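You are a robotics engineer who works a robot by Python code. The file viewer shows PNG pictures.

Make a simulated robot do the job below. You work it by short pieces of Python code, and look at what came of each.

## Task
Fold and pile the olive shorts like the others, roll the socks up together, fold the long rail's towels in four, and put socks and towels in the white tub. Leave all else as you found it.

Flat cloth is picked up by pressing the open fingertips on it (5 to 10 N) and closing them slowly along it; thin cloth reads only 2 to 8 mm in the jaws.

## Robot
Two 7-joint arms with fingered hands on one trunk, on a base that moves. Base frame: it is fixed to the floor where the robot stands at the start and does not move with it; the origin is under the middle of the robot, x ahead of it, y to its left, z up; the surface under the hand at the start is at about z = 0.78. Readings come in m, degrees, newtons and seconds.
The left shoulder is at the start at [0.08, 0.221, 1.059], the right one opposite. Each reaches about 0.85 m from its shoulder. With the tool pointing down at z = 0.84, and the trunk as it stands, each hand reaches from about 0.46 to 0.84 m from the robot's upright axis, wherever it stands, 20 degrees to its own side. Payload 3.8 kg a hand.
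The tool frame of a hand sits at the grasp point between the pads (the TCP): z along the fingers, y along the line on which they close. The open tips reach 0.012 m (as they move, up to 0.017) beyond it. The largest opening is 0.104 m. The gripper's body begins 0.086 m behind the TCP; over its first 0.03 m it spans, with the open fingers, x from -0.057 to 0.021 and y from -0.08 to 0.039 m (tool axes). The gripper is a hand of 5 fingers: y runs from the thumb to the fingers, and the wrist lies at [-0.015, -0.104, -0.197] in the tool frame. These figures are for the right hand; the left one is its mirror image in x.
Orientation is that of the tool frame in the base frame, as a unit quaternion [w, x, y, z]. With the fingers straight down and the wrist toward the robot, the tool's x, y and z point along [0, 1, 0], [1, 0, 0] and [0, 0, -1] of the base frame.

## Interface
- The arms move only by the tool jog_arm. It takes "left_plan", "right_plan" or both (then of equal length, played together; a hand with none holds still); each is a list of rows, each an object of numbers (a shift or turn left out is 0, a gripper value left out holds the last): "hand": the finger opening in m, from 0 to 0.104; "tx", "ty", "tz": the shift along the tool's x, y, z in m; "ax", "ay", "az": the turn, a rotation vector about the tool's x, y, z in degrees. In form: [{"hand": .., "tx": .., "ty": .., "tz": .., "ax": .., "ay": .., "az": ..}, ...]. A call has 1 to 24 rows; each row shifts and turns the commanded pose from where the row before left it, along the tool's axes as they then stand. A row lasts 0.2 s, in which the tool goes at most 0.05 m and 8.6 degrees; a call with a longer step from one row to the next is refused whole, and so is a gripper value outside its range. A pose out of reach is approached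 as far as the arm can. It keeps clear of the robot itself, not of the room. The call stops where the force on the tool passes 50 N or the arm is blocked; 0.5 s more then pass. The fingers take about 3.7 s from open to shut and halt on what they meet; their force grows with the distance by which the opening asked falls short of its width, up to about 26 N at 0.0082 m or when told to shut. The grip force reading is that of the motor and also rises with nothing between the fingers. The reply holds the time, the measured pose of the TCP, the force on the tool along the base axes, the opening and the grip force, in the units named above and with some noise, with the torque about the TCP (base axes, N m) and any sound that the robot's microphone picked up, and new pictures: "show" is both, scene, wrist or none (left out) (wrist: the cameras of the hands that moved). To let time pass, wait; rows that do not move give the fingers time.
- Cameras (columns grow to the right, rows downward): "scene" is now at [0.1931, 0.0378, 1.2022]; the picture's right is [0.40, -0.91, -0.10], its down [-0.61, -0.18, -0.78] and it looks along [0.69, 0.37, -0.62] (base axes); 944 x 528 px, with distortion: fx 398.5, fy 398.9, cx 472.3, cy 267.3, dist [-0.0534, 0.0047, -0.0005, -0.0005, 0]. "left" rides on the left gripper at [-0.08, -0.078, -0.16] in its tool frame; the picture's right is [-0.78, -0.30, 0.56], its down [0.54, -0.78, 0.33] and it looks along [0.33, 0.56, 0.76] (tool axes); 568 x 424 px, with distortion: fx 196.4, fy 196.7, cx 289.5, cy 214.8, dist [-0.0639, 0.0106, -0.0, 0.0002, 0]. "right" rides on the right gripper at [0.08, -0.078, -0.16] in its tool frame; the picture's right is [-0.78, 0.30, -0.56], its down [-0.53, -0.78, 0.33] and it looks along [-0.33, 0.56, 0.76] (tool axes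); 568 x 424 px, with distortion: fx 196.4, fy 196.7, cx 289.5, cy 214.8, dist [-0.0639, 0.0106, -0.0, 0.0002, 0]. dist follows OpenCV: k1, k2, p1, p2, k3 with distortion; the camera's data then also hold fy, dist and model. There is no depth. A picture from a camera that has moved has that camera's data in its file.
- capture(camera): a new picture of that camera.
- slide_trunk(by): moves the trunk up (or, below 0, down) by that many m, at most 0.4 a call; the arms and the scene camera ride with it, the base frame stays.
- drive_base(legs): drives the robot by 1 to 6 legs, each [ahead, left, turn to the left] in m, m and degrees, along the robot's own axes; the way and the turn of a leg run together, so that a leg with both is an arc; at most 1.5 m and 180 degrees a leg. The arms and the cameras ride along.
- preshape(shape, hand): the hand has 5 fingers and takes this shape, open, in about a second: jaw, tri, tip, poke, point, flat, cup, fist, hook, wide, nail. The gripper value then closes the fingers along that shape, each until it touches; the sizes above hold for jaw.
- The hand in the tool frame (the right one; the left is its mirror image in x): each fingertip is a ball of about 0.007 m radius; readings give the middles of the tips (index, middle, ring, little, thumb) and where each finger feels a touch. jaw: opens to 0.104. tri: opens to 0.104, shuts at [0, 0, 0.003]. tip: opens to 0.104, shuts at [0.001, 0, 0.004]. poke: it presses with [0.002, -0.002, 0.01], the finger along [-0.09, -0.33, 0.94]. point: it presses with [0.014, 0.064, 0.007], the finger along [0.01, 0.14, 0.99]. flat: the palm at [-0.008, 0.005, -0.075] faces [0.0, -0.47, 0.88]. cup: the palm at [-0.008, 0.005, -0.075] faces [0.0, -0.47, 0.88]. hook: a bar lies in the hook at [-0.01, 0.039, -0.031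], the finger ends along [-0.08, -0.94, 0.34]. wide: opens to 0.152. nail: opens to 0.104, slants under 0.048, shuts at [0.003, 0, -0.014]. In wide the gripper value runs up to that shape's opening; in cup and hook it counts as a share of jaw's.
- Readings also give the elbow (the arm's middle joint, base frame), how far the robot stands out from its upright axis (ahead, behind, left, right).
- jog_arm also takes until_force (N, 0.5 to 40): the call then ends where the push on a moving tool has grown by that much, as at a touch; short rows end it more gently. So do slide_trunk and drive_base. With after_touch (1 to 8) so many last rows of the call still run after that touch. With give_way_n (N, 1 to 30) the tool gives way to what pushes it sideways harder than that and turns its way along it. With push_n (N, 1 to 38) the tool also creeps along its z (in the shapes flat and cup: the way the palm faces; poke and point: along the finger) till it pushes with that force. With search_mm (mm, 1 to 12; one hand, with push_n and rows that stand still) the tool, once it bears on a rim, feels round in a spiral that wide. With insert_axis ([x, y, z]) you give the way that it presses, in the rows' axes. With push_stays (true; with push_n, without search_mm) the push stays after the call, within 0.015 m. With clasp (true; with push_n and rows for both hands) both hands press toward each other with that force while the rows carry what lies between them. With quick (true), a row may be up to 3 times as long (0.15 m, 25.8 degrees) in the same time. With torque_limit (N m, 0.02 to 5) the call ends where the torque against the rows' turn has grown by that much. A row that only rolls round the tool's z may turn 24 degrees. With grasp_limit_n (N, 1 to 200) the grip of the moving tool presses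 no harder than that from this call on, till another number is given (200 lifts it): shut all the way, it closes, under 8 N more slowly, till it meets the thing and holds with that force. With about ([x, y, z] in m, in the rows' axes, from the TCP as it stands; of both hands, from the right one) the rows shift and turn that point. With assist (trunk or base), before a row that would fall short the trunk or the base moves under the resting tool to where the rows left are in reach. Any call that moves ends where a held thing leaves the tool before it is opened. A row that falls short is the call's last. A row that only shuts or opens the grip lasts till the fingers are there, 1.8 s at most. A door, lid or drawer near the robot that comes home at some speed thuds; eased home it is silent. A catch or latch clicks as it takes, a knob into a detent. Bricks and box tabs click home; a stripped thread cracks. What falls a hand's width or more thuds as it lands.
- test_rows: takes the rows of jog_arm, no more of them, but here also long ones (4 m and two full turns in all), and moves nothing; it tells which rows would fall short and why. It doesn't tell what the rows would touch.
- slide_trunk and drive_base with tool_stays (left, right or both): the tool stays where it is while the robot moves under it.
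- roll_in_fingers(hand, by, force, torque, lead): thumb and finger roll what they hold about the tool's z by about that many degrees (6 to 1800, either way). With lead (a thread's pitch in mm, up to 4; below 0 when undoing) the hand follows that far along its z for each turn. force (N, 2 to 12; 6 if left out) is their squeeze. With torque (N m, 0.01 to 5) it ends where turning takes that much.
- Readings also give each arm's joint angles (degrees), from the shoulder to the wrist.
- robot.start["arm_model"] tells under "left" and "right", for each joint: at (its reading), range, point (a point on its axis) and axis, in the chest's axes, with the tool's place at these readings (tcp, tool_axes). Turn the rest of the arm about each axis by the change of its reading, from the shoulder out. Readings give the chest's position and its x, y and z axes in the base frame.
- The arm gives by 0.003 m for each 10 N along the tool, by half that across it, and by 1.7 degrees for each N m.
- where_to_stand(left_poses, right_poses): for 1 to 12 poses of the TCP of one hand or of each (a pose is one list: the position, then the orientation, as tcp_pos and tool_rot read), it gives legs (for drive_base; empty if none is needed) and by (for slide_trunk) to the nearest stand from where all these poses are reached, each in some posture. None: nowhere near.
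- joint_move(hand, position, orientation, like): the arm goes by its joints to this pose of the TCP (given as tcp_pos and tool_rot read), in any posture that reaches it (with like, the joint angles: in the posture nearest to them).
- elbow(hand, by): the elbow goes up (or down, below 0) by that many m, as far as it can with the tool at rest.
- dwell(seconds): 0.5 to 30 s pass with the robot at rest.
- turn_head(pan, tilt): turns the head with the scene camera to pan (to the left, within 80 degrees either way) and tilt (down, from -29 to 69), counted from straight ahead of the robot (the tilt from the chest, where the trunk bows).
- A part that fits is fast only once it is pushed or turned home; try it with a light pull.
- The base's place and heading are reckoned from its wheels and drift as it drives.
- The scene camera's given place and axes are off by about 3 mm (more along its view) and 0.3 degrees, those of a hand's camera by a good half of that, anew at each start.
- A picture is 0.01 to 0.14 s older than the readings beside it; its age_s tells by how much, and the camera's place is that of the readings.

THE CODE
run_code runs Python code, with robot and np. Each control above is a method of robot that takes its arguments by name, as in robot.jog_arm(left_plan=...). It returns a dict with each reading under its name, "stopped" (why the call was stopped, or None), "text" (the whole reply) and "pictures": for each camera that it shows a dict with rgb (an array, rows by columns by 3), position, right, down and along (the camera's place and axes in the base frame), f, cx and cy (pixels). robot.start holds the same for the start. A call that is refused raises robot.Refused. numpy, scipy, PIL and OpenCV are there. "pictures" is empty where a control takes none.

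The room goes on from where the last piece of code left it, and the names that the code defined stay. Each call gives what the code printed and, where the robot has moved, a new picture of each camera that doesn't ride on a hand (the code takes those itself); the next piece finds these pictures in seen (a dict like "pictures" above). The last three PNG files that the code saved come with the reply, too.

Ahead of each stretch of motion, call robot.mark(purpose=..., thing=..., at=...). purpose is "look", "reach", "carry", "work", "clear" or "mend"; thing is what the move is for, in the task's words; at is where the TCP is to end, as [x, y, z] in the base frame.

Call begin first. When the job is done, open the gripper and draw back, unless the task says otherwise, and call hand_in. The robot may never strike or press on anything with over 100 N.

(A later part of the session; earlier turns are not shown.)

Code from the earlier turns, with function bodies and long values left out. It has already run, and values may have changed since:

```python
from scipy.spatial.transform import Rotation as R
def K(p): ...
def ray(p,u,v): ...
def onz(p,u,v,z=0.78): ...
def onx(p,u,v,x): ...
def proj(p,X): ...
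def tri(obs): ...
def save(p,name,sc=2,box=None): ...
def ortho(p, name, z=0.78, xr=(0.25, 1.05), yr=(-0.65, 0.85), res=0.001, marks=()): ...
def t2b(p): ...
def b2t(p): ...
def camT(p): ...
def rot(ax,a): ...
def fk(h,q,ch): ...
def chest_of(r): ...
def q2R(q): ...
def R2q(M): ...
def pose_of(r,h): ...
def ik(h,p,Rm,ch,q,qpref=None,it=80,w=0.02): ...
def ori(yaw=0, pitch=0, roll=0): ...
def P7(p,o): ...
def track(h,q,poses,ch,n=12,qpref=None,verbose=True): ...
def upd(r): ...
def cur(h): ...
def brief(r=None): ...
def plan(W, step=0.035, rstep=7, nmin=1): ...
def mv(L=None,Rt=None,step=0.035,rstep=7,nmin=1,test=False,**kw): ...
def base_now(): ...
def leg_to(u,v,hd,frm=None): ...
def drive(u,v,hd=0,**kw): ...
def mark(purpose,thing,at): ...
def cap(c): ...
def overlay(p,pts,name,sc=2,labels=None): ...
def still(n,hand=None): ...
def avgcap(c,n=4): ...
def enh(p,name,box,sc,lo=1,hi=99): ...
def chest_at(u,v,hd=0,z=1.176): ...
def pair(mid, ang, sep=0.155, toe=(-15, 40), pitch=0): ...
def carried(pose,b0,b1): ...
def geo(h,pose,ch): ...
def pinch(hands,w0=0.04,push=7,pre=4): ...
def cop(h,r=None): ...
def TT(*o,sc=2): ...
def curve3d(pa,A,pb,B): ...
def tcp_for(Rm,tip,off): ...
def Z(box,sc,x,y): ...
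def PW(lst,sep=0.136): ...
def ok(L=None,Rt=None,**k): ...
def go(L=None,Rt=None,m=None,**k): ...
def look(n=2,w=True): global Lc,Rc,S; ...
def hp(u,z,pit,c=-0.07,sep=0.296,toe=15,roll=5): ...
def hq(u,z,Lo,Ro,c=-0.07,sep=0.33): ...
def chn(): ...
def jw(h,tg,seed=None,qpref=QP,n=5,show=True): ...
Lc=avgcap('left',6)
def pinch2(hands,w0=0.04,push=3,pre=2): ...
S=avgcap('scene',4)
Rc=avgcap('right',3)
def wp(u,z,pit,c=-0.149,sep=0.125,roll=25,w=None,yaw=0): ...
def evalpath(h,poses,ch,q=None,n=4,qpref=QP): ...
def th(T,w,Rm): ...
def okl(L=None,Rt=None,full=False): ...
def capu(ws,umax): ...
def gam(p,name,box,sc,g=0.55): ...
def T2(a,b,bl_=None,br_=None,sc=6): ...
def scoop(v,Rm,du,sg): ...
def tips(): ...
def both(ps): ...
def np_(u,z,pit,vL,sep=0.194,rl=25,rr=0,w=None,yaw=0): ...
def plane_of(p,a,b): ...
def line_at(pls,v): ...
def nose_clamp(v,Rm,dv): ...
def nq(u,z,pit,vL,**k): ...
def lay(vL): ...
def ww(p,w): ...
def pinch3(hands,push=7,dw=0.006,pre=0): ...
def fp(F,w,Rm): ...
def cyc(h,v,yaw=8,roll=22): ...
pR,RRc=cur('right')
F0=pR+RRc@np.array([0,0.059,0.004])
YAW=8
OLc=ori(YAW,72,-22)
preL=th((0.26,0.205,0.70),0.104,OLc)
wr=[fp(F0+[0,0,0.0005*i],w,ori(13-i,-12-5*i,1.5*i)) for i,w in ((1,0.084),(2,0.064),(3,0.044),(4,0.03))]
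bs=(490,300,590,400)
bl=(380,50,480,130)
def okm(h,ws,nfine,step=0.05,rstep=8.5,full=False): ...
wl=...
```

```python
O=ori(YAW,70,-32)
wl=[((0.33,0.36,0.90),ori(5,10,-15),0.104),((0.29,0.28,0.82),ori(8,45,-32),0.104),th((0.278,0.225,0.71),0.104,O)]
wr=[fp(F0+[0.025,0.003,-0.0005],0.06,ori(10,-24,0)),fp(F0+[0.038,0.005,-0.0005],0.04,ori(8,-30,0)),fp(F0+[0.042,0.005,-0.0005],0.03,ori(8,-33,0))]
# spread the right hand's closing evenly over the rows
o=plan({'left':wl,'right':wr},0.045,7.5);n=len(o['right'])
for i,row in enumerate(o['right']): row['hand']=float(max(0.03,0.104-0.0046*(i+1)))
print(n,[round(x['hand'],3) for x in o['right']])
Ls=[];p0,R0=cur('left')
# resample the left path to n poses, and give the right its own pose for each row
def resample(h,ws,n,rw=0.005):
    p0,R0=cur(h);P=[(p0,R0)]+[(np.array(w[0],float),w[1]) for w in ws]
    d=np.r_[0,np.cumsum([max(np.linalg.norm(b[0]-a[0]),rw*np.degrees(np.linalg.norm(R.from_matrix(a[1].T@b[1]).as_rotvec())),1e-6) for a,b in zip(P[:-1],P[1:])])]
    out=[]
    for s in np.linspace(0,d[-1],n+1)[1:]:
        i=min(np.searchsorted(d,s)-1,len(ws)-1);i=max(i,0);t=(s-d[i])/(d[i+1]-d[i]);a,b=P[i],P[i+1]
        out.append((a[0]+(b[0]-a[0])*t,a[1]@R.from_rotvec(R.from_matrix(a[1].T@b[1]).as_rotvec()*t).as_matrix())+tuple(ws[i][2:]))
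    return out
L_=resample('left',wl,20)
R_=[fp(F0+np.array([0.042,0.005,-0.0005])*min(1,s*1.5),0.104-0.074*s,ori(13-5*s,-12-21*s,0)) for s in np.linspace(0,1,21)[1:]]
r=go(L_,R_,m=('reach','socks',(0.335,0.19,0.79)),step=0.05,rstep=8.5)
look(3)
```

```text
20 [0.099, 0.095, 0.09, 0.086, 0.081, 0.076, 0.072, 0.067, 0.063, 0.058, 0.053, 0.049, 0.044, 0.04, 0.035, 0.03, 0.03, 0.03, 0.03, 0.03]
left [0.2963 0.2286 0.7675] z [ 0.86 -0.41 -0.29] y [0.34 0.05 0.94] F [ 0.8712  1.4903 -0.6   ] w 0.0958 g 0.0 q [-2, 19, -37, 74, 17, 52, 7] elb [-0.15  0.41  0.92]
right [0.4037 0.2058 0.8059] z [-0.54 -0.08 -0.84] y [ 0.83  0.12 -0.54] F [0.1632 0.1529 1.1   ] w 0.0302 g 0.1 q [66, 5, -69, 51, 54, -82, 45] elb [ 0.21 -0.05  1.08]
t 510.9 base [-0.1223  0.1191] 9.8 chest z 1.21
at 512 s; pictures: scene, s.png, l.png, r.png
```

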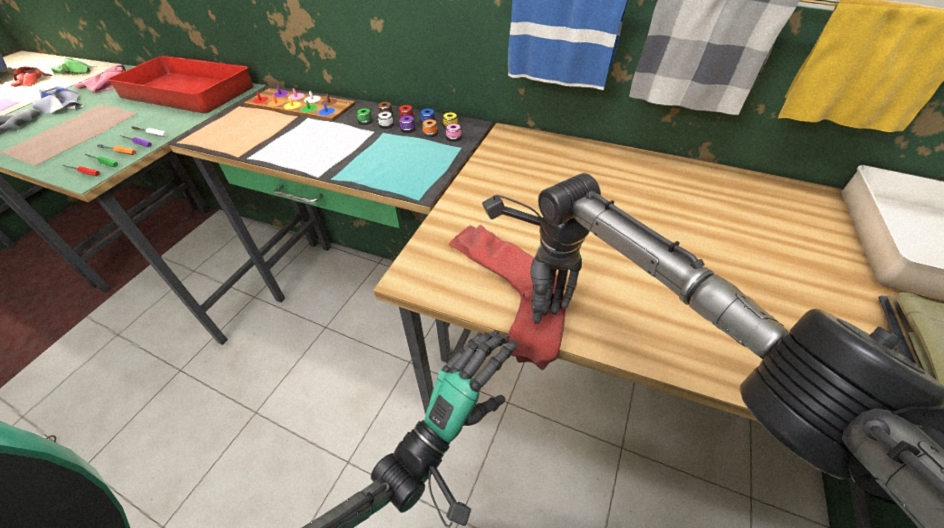

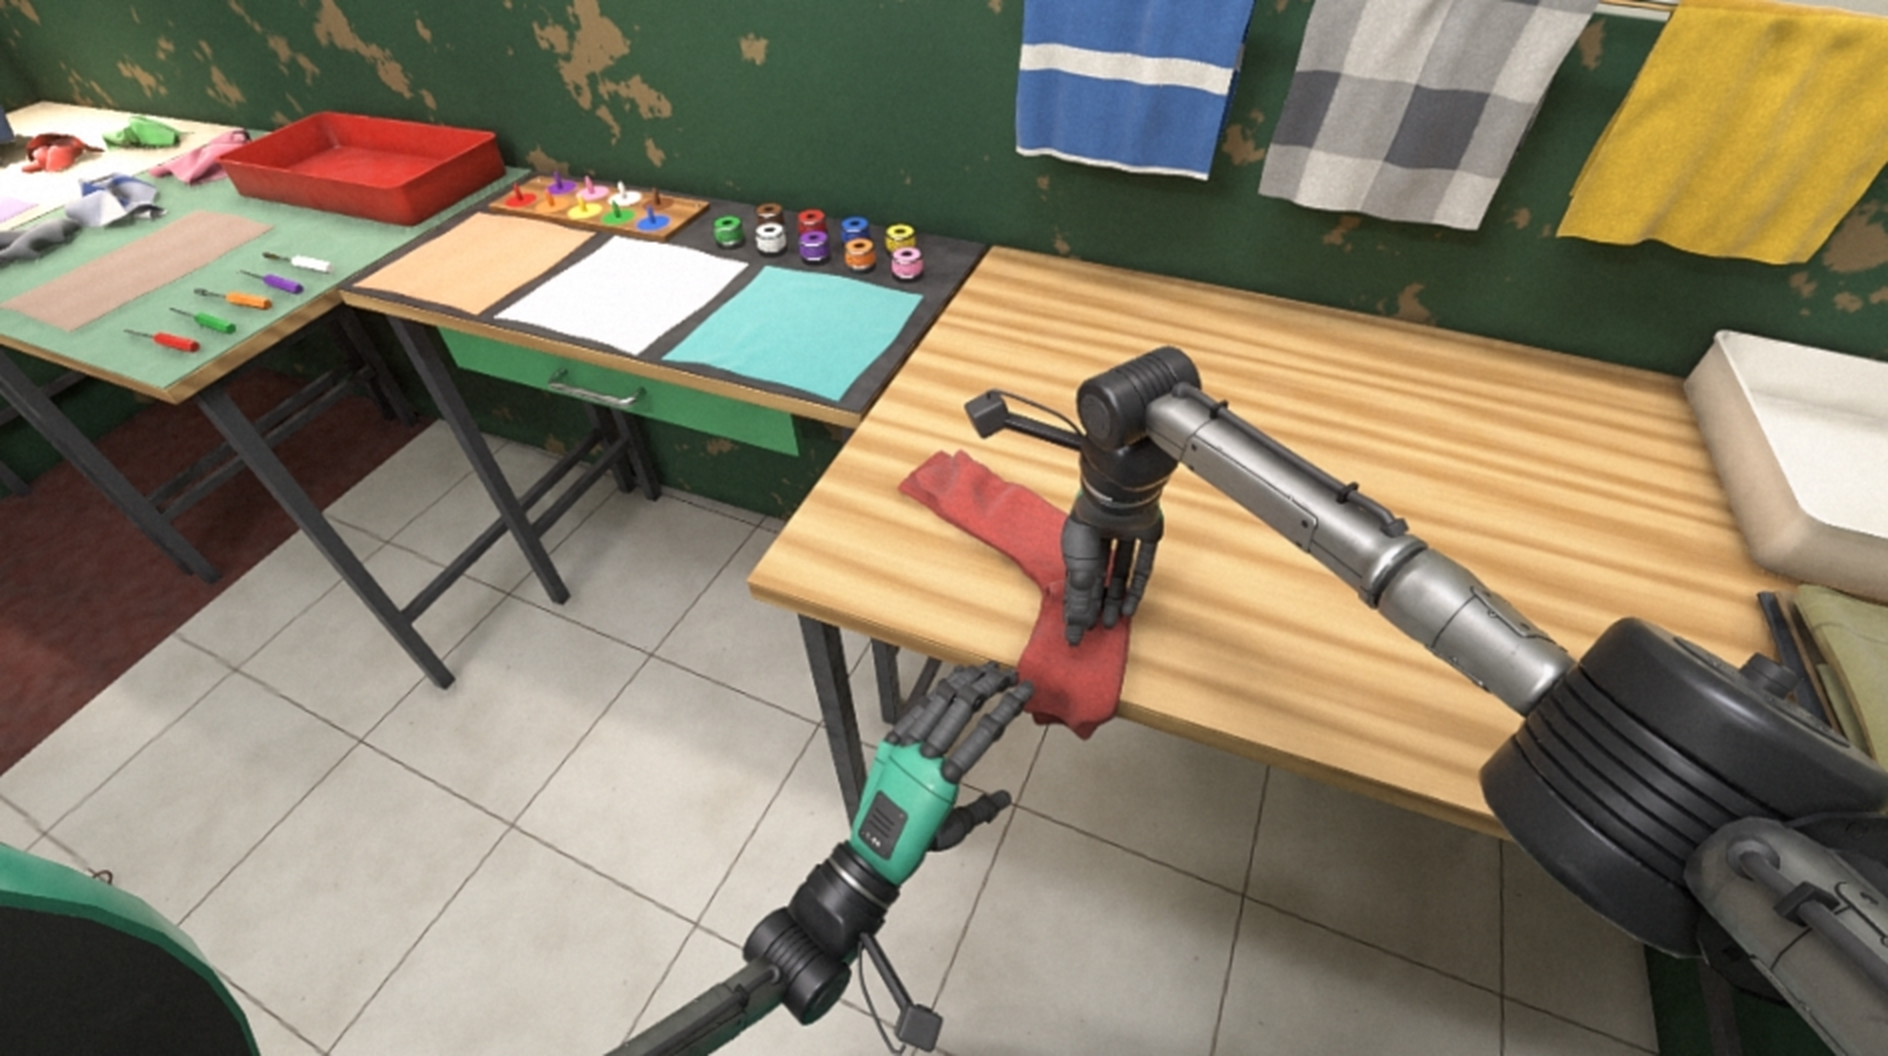

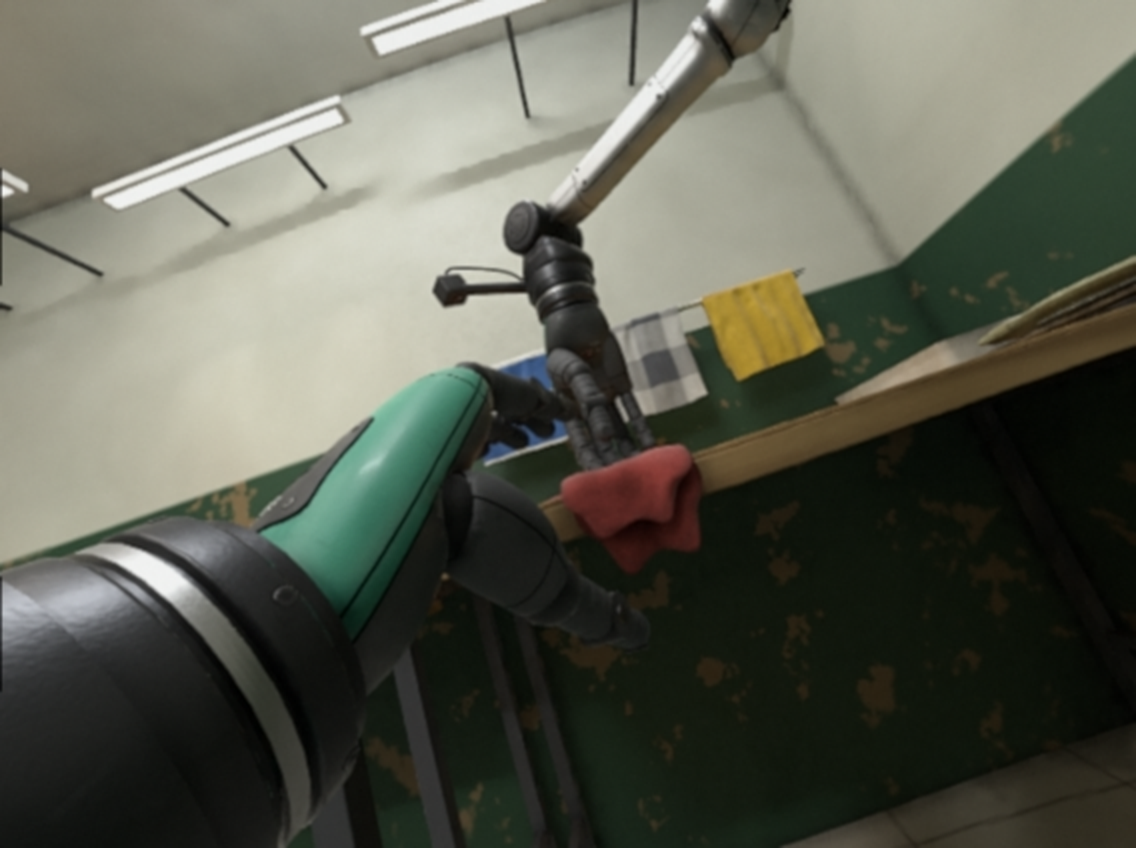

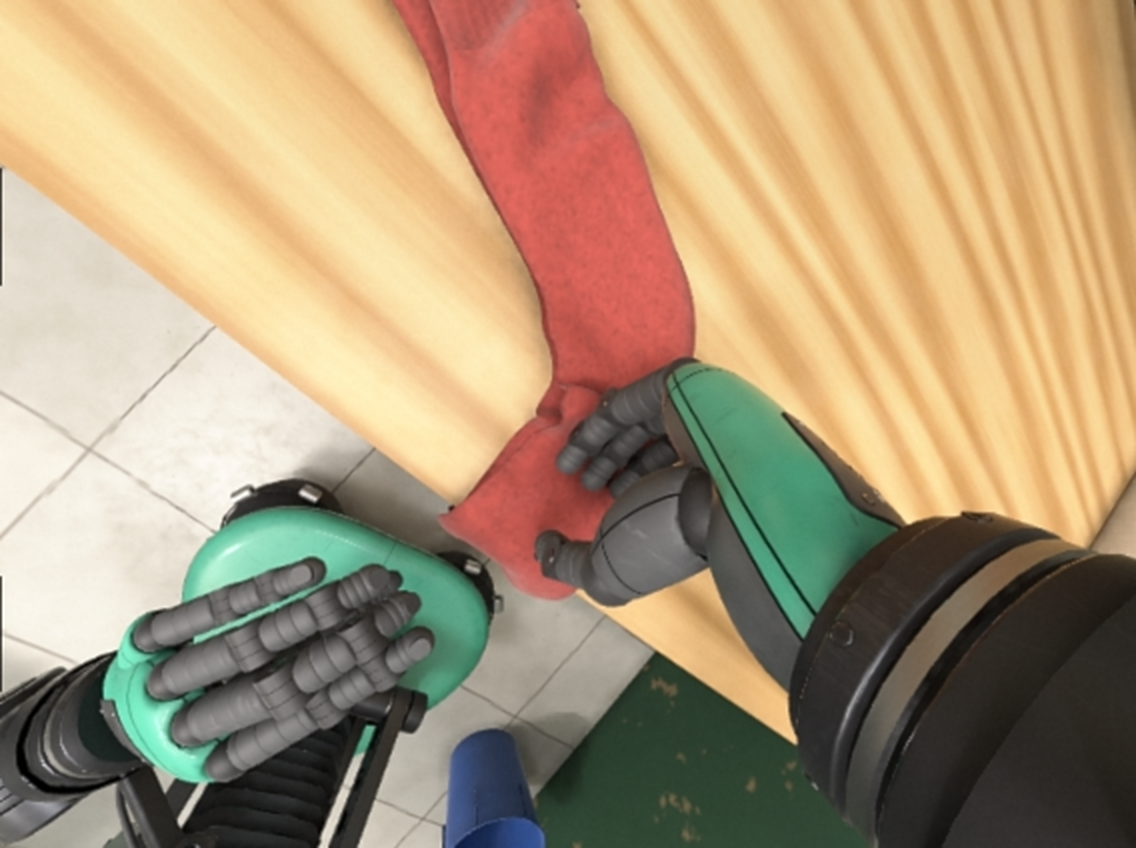

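```python
look(4);bs=(490,300,590,390);bl=(265,205,375,305)
gam(S,'es.png',bs,10,0.6);gam(Lc,'el.png',bl,10,0.55);ortho(S,'o.png',0.785,(0.25,0.7),(0.05,0.5),0.0005)
```

```text
at 516 s; pictures: es.png, el.png, o.png
```

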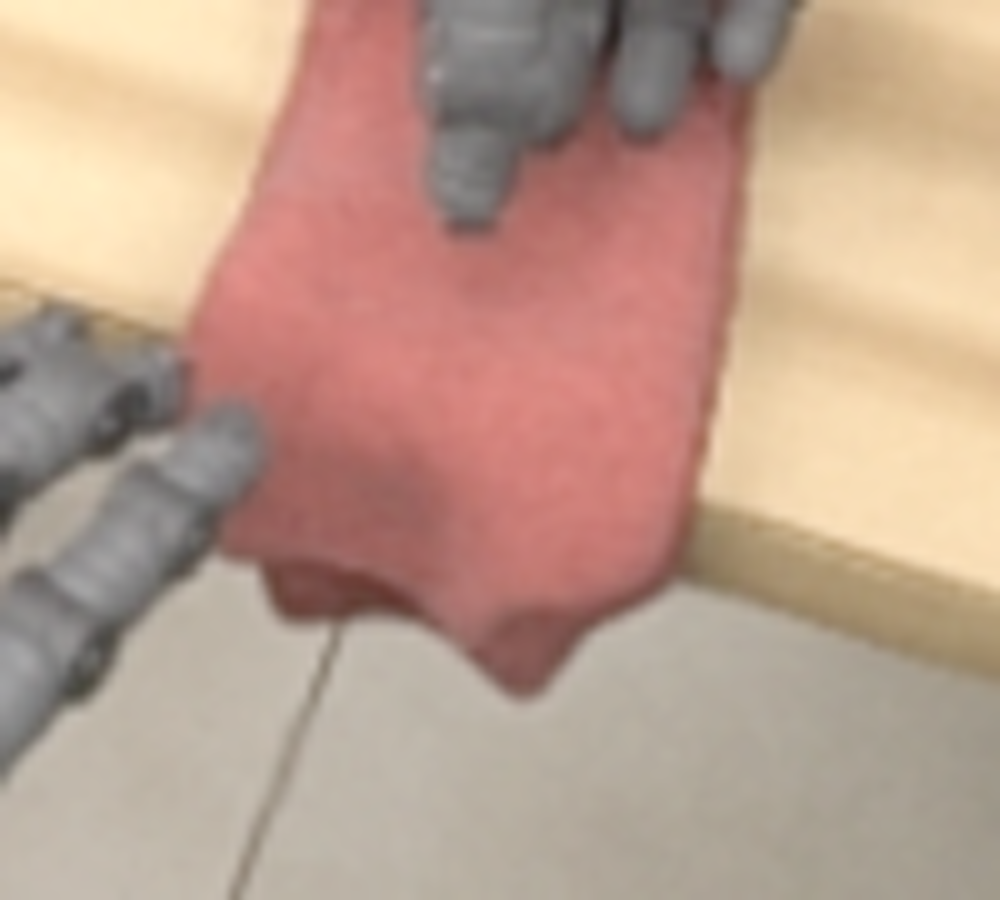

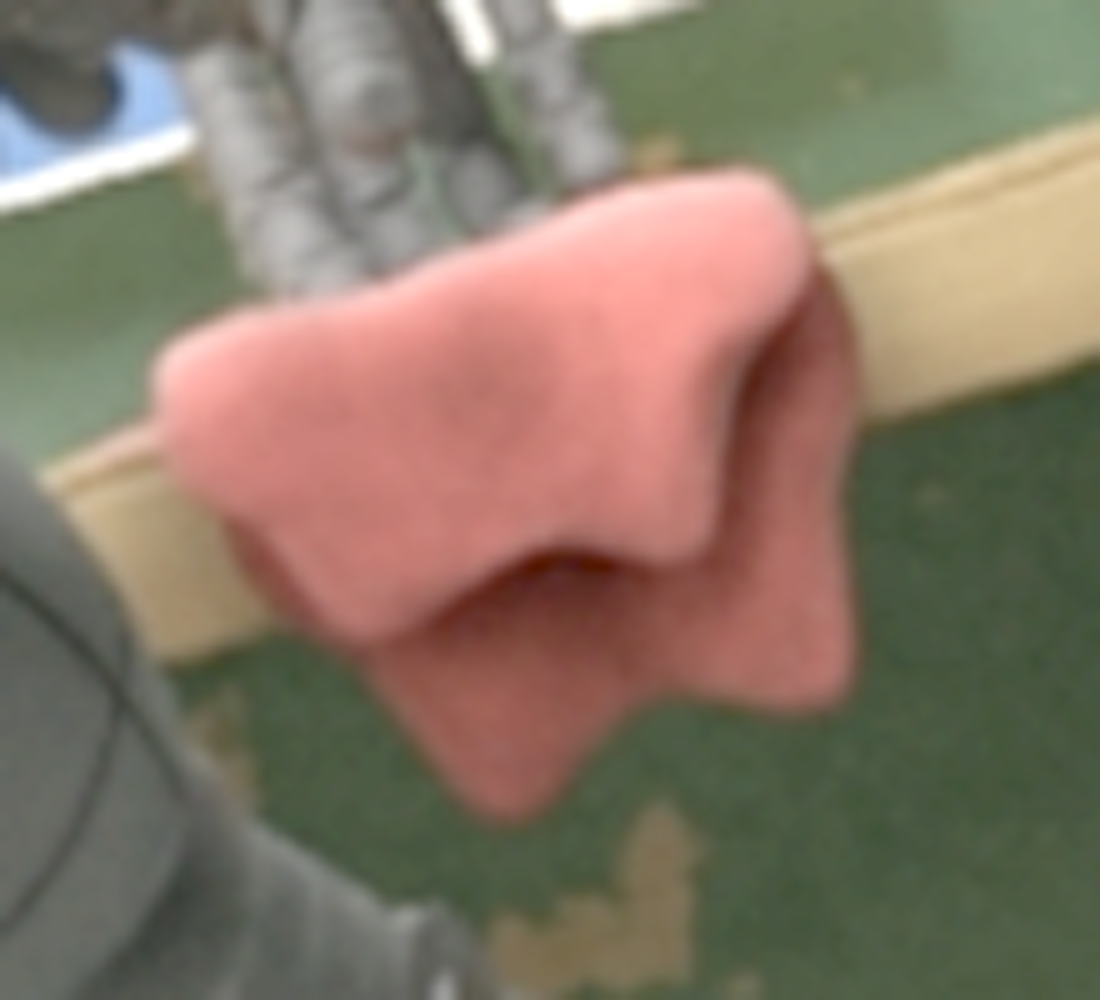

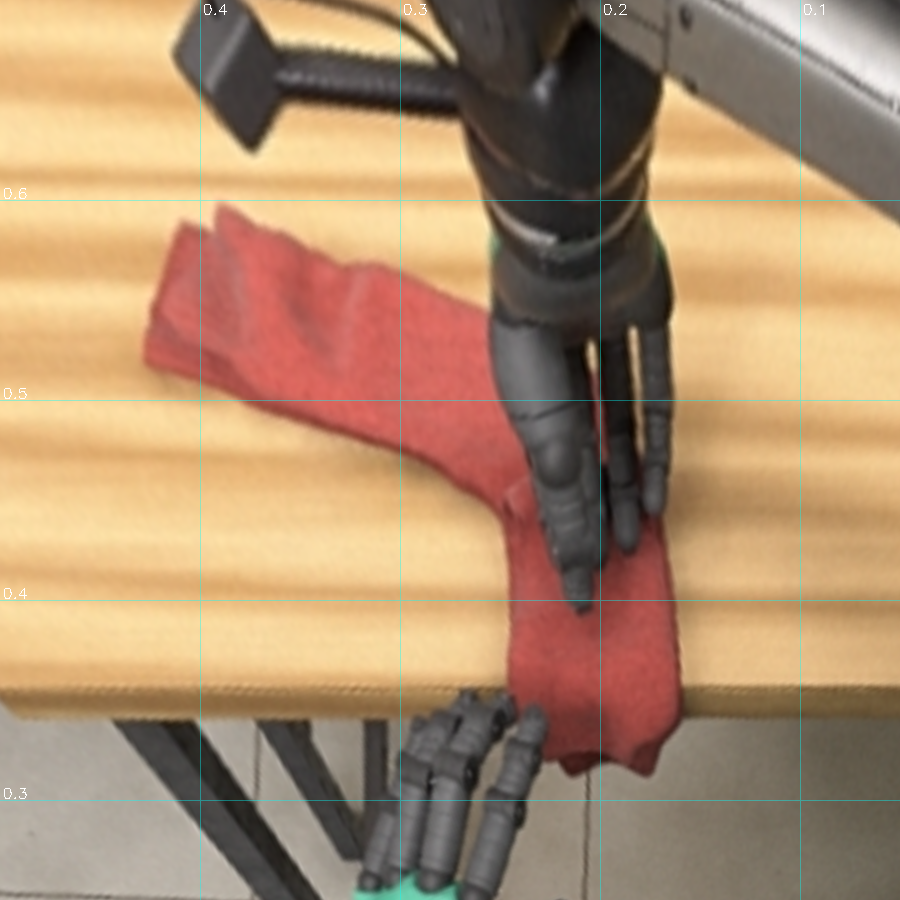

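```python
A=[TT((Lc,)+Z(bl,10,*a),(S,)+Z(bs,10,*b)) for a,b in [((510,822),(300,618)),((840,705),(525,698)),((365,640),(225,555)),((698,555),(480,655))]]
print(np.mean(A[:2],0),np.mean(A[2:],0))
```

```text
[0.3492 0.2185 0.7219] [[0.3, -0.1], [-0.2, -0.1]]
   [0.3476 0.1774 0.7232] [[0.1, -0.0], [-0.1, -0.1]]
   [0.3413 0.2297 0.7476] [[-1.0, 0.2], [0.7, 0.2]]
   [0.3404 0.1869 0.7448] [[1.2, -0.2], [-0.8, -0.4]]
[0.3484 0.1979 0.7226] [0.3408 0.2083 0.7462]
at 516 s; pictures: none, as the robot has not moved
```

```python
O=ori(YAW,70,-30)
pR=cur('right')[0]
wr=[(pR+[0,-0.005,0.03],ori(8,-28,2),0.06),((0.38,0.10,0.86),ori(8,0,15),0.06),((0.34,0.04,0.86),ori(8,20,25),0.06)]
wl=[th((0.29,0.222,0.706),0.104,O),th((0.33,0.207,0.705),0.104,O),th((0.368,0.192,0.705),0.104,O)]
r=go(wl,wr,m=('reach','socks',(0.347,0.203,0.795)),step=0.03,rstep=7)
ws=[0,0.02,0.04,0.058,0.074,0.088,0.104];us=[0.345,0.341,0.337,0.342,0.355,0.366,0.368];zs=[0.787,0.779,0.763,0.745,0.731,0.722,0.705];vs=[0.203,0.203,0.203,0.201,0.197,0.193,0.192]
b=[th((np.interp(w,ws,us),np.interp(w,ws,vs),np.interp(w,ws,zs)),w,O) for w in np.linspace(0.104,0,20)[1:]]
look(2);gam(Lc,'el0.png',(220,160,400,340),5,0.55)
if r and not r['stopped']:
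    r=go(b+[b[-1]]*3,None,step=0.02);tips()
look(3);gam(Lc,'el.png',(220,160,400,340),5,0.55);gam(S,'es.png',(440,250,620,400),6,0.6)
```

```text
left [0.3849 0.1963 0.762 ] z [ 0.87 -0.38 -0.3 ] y [0.34 0.04 0.94] F [ 0.4857  1.313  -0.6   ] w 0.0958 g 0.1 q [13, 7, -38, 55, 16, 51, 7] elb [-0.07  0.37  0.92]
right [0.339  0.0397 0.8597] z [ 0.25  0.46 -0.85] y [0.93 0.12 0.34] F [-0.0244  0.2223 -0.8   ] w 0.058 g 0.1 q [24, 70, -58, 127, -13, -35, 105] elb [ 0.05 -0.35  1.1 ]
t 521.1 base [-0.1223  0.1191] 9.8 chest z 1.2086
left [0.3451 0.2049 0.7955] z [ 0.88 -0.38 -0.29] y [0.34 0.05 0.94] F [ 0.3919  1.3477 -0.4   ] w 0.0 g 26.3 q [2, 13, -35, 75, 17, 44, 4] elb [-0.13  0.39  0.92]
right [0.3391 0.0397 0.8595] z [ 0.25  0.46 -0.85] y [0.93 0.12 0.34] F [-0.212   0.2917 -0.7   ] w 0.058 g 0.0 q [24, 70, -58, 127, -13, -35, 105] elb [ 0.05 -0.35  1.1 ]
t 530.0 base [-0.1223  0.1191] 9.8 chest z 1.2086
left_fingertips: [[-0.0079, 0.009, 0.0024], [0.013, 0.0024, 0.0042], [0.0276, 0.001, -0.0009], [0.0424, 0.0026, -0.012], [-0.0017, -0.0053, 0.0017]]
right_fingertips: [[0.0058, 0.0369, 0.0036], [-0.0109, 0.0365, 0.0044], [-0.0276, 0.0368, 0.0007], [-0.0432, 0.0384, -0.0122], [-0.0003, -0.0381, 0.0031]]
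at 531 s; pictures: scene, r.png, el.png, es.png
```

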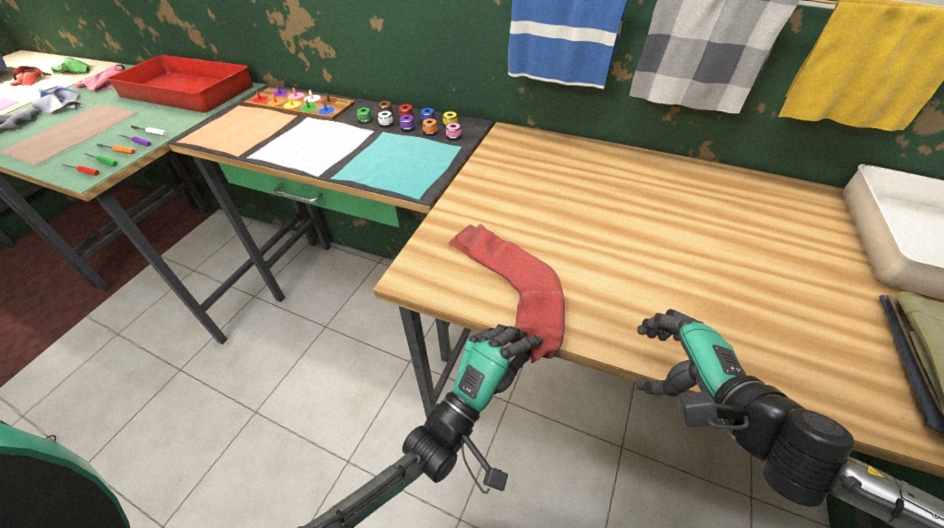

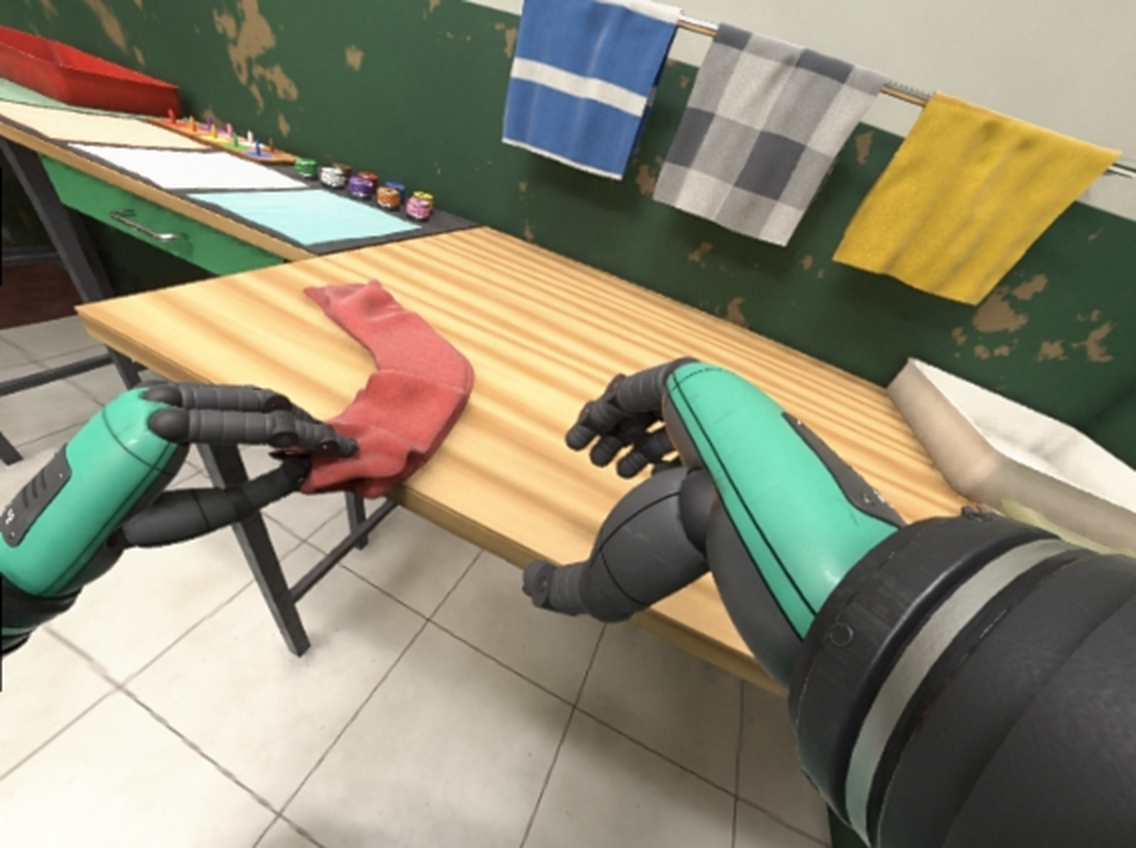

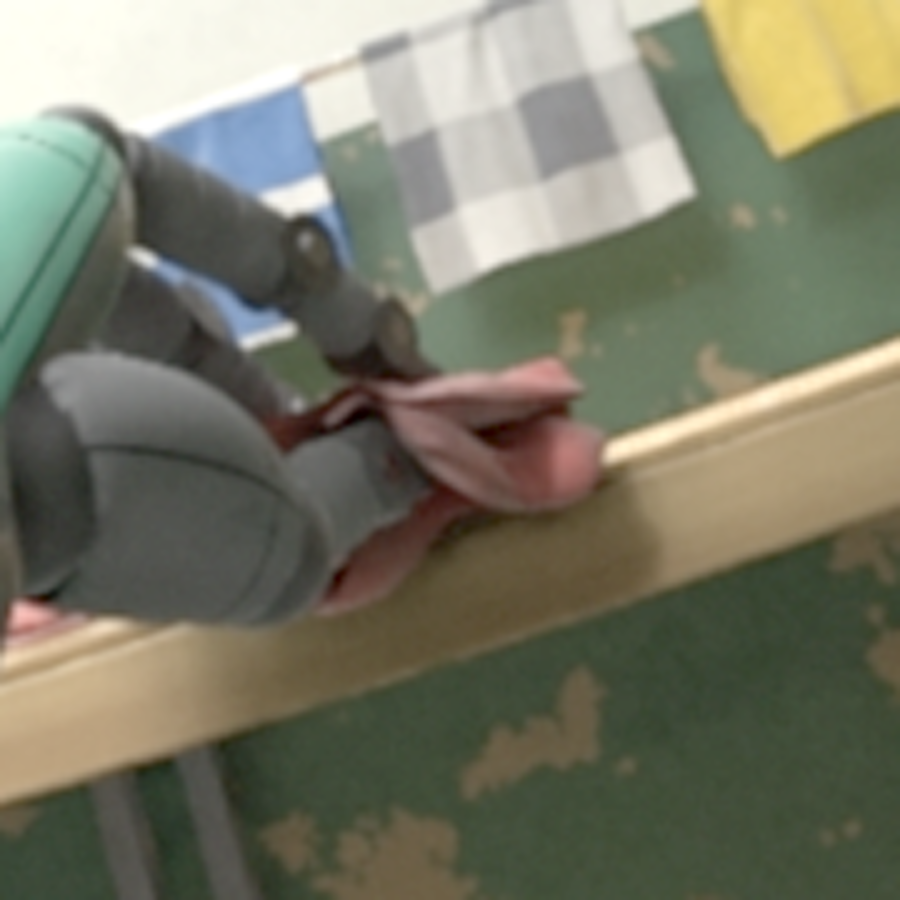

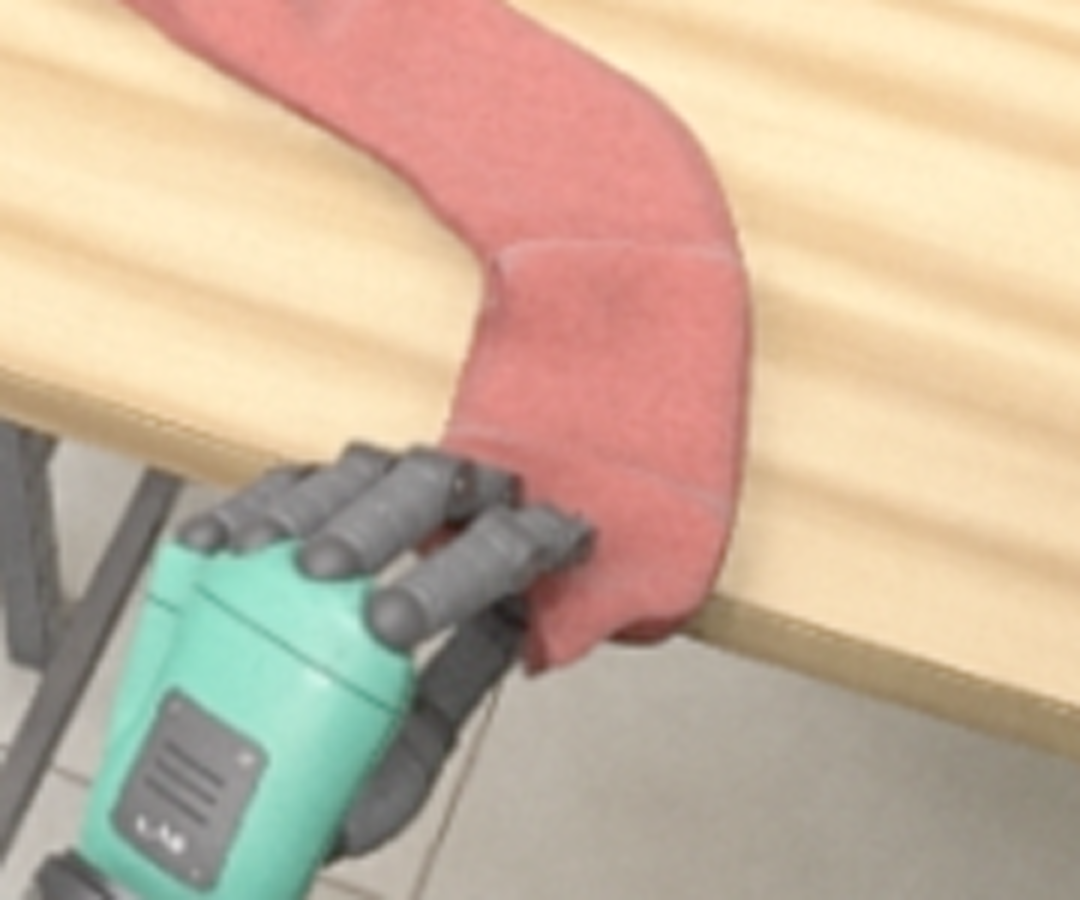

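```python
def lp(u,v,z,pit,yaw=0,roll=-22,w=None):
    return ((u,v,z),ori(yaw,pit,roll))+(() if w is None else (w,))
L_=[lp(0.295,0.21,0.797,60,2,-25),lp(0.30,0.211,0.813,32,-2),lp(0.33,0.21,0.828,-8,-4),lp(0.364,0.207,0.808,-48,-4)]
r=go(L_,None,m=('work','socks',(0.364,0.207,0.808)),step=0.014,rstep=6.5)
tips();look(3);gam(Rc,'er.png',(100,120,300,280),6,0.7);gam(Lc,'el.png',(220,160,400,340),5,0.55);gam(S,'es.png',(440,210,620,400),6,0.6)
```

```text
left [0.3641 0.2067 0.8087] z [-0.71 -0.32 -0.62] y [ 0.67 -0.05 -0.74] F [ 0.8132 -1.2604  1.    ] w 0.0 g 26.1 q [56, 1, -40, 45, 50, -93, 28] elb [0.11 0.37 1.04]
right [0.3391 0.0398 0.8596] z [ 0.25  0.46 -0.85] y [0.93 0.12 0.34] F [ 0.045   0.4098 -1.    ] w 0.058 g 0.1 q [24, 70, -58, 127, -13, -35, 105] elb [ 0.05 -0.35  1.1 ]
t 536.5 base [-0.1223  0.1191] 9.8 chest z 1.2088
left_fingertips: [[-0.0135, 0.0102, 0.0055], [0.011, -0.0033, 0.0023], [0.0285, -0.0011, -0.0003], [0.0427, 0.0003, -0.0123], [-0.0042, 0.0006, 0.0013]]
right_fingertips: [[0.0058, 0.0369, 0.0036], [-0.0109, 0.0365, 0.0044], [-0.0276, 0.0368, 0.0007], [-0.0432, 0.0384, -0.0122], [-0.0003, -0.0381, 0.0031]]
at 536 s; pictures: scene, er.png, el.png, es.png
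```

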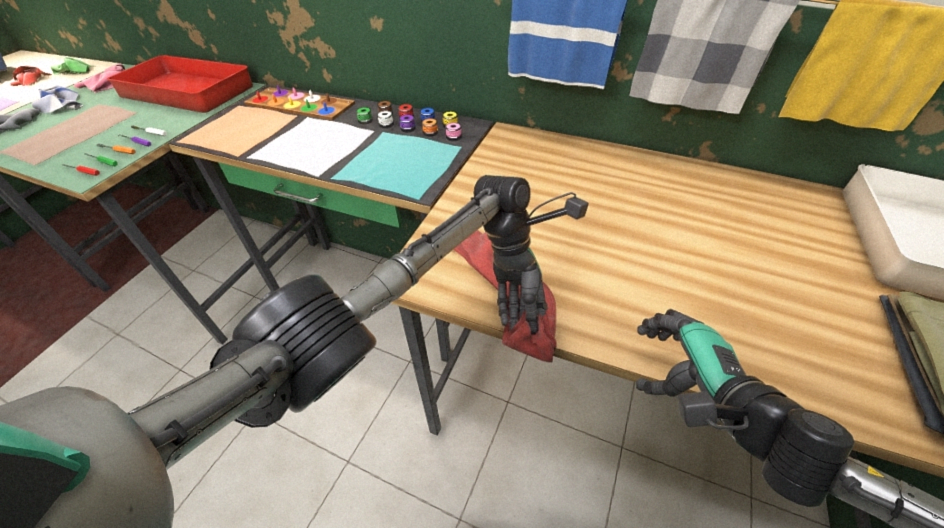

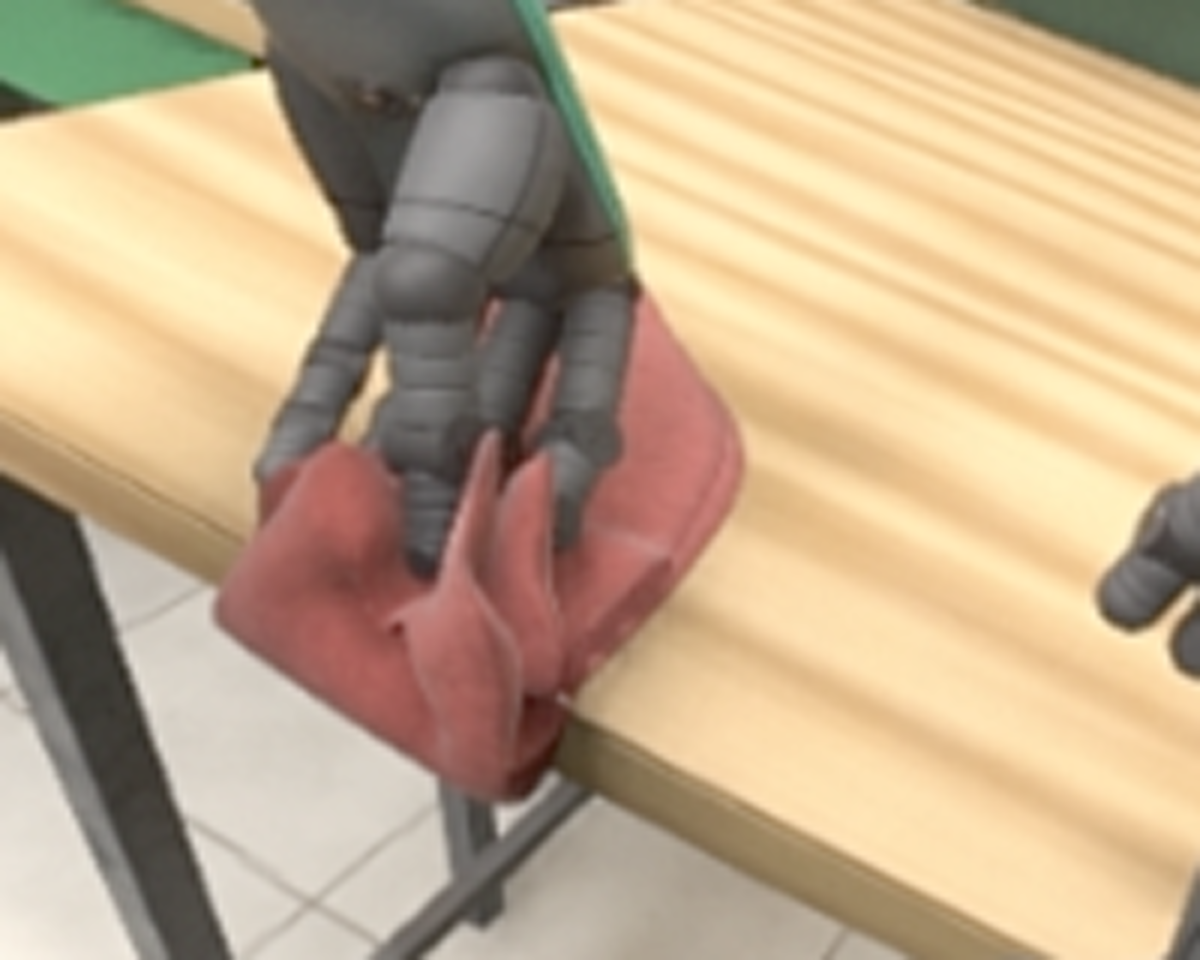

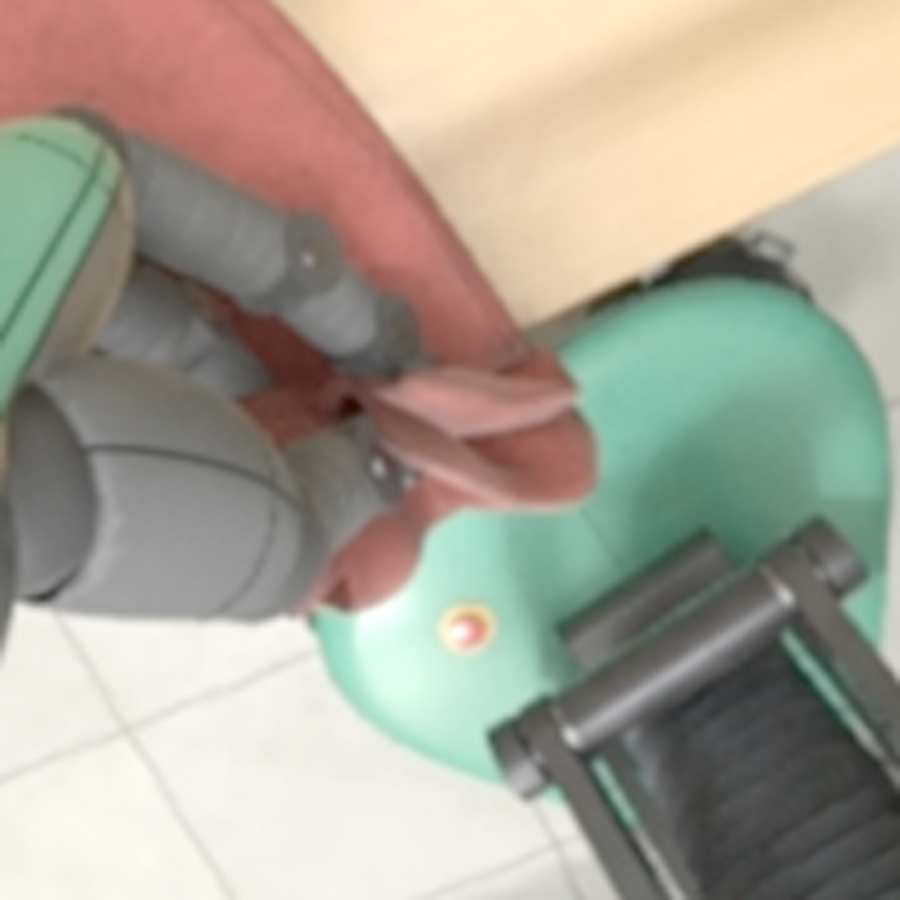

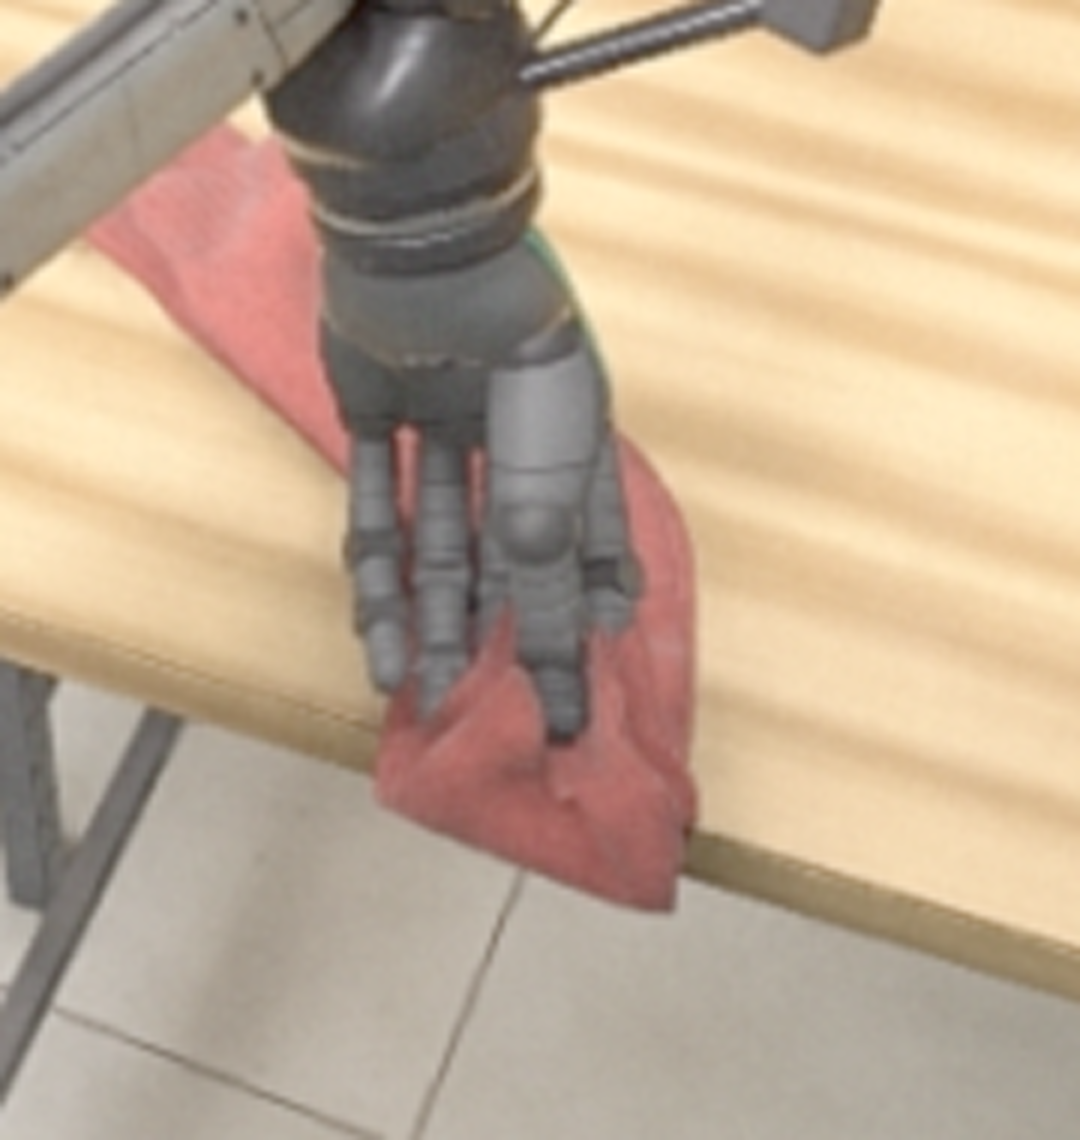

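```python
OLp=ori(-4,-6,-24)
OR2=ori(0,62,25)
L_=[lp(0.374,0.208,0.808,-28,-4),lp(0.381,0.209,0.80,-6,-4,-24),lp(0.381,0.209,0.798,-6,-4,-24)]
R_=[((0.315,0.07,0.83),ori(4,40,25),0.07),th((0.285,0.14,0.745),0.07,ori(0,58,27)),th((0.292,0.16,0.742),0.07,OR2)]
r=go(L_,R_,m=('work','socks',(0.381,0.209,0.797)),step=0.03,rstep=6.5)
r=upd(robot.jog_arm(left_plan=still(3),push_n=3));brief()
look(3);gam(Rc,'er.png',(200,140,380,320),5,0.6);gam(Lc,'el.png',(220,160,400,340),5,0.55);gam(S,'es.png',(440,230,620,420),6,0.6)
```

```text
left [0.3813 0.2091 0.8002] z [-0.12 -0.4  -0.91] y [ 0.99 -0.07 -0.1 ] F [ 0.379  -0.9932  5.    ] w 0.0 g 26.2 q [30, 19, -38, 89, 37, -61, 30] elb [0.   0.44 0.96]
right [0.3093 0.1582 0.7808] z [ 0.8   0.43 -0.43] y [0.47 0.   0.88] F [-0.5383 -0.0141 -1.6   ] w 0.0683 g 0.1 q [10, 28, -67, 88, -102, -62, 139] elb [ 0.01 -0.2   0.94]
t 539.0 base [-0.1223  0.1191] 9.8 chest z 1.2086
left [0.3812 0.2099 0.8006] z [-0.12 -0.4  -0.91] y [ 0.99 -0.07 -0.1 ] F [ 0.1323 -0.7953  3.4   ] w 0.0 g 26.4 q [30, 19, -38, 89, 37, -61, 30] elb [0.   0.44 0.96]
right [0.3094 0.1582 0.7808] z [ 0.8   0.43 -0.43] y [0.47 0.   0.88] F [-0.4792 -0.1426 -1.6   ] w 0.0683 g 0.0 q [10, 28, -67, 88, -102, -61, 139] elb [ 0.01 -0.2   0.94]
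t 540.1 base [-0.1223  0.1191] 9.8 chest z 1.2086
at 540 s; pictures: scene, er.png, el.png, es.png
```

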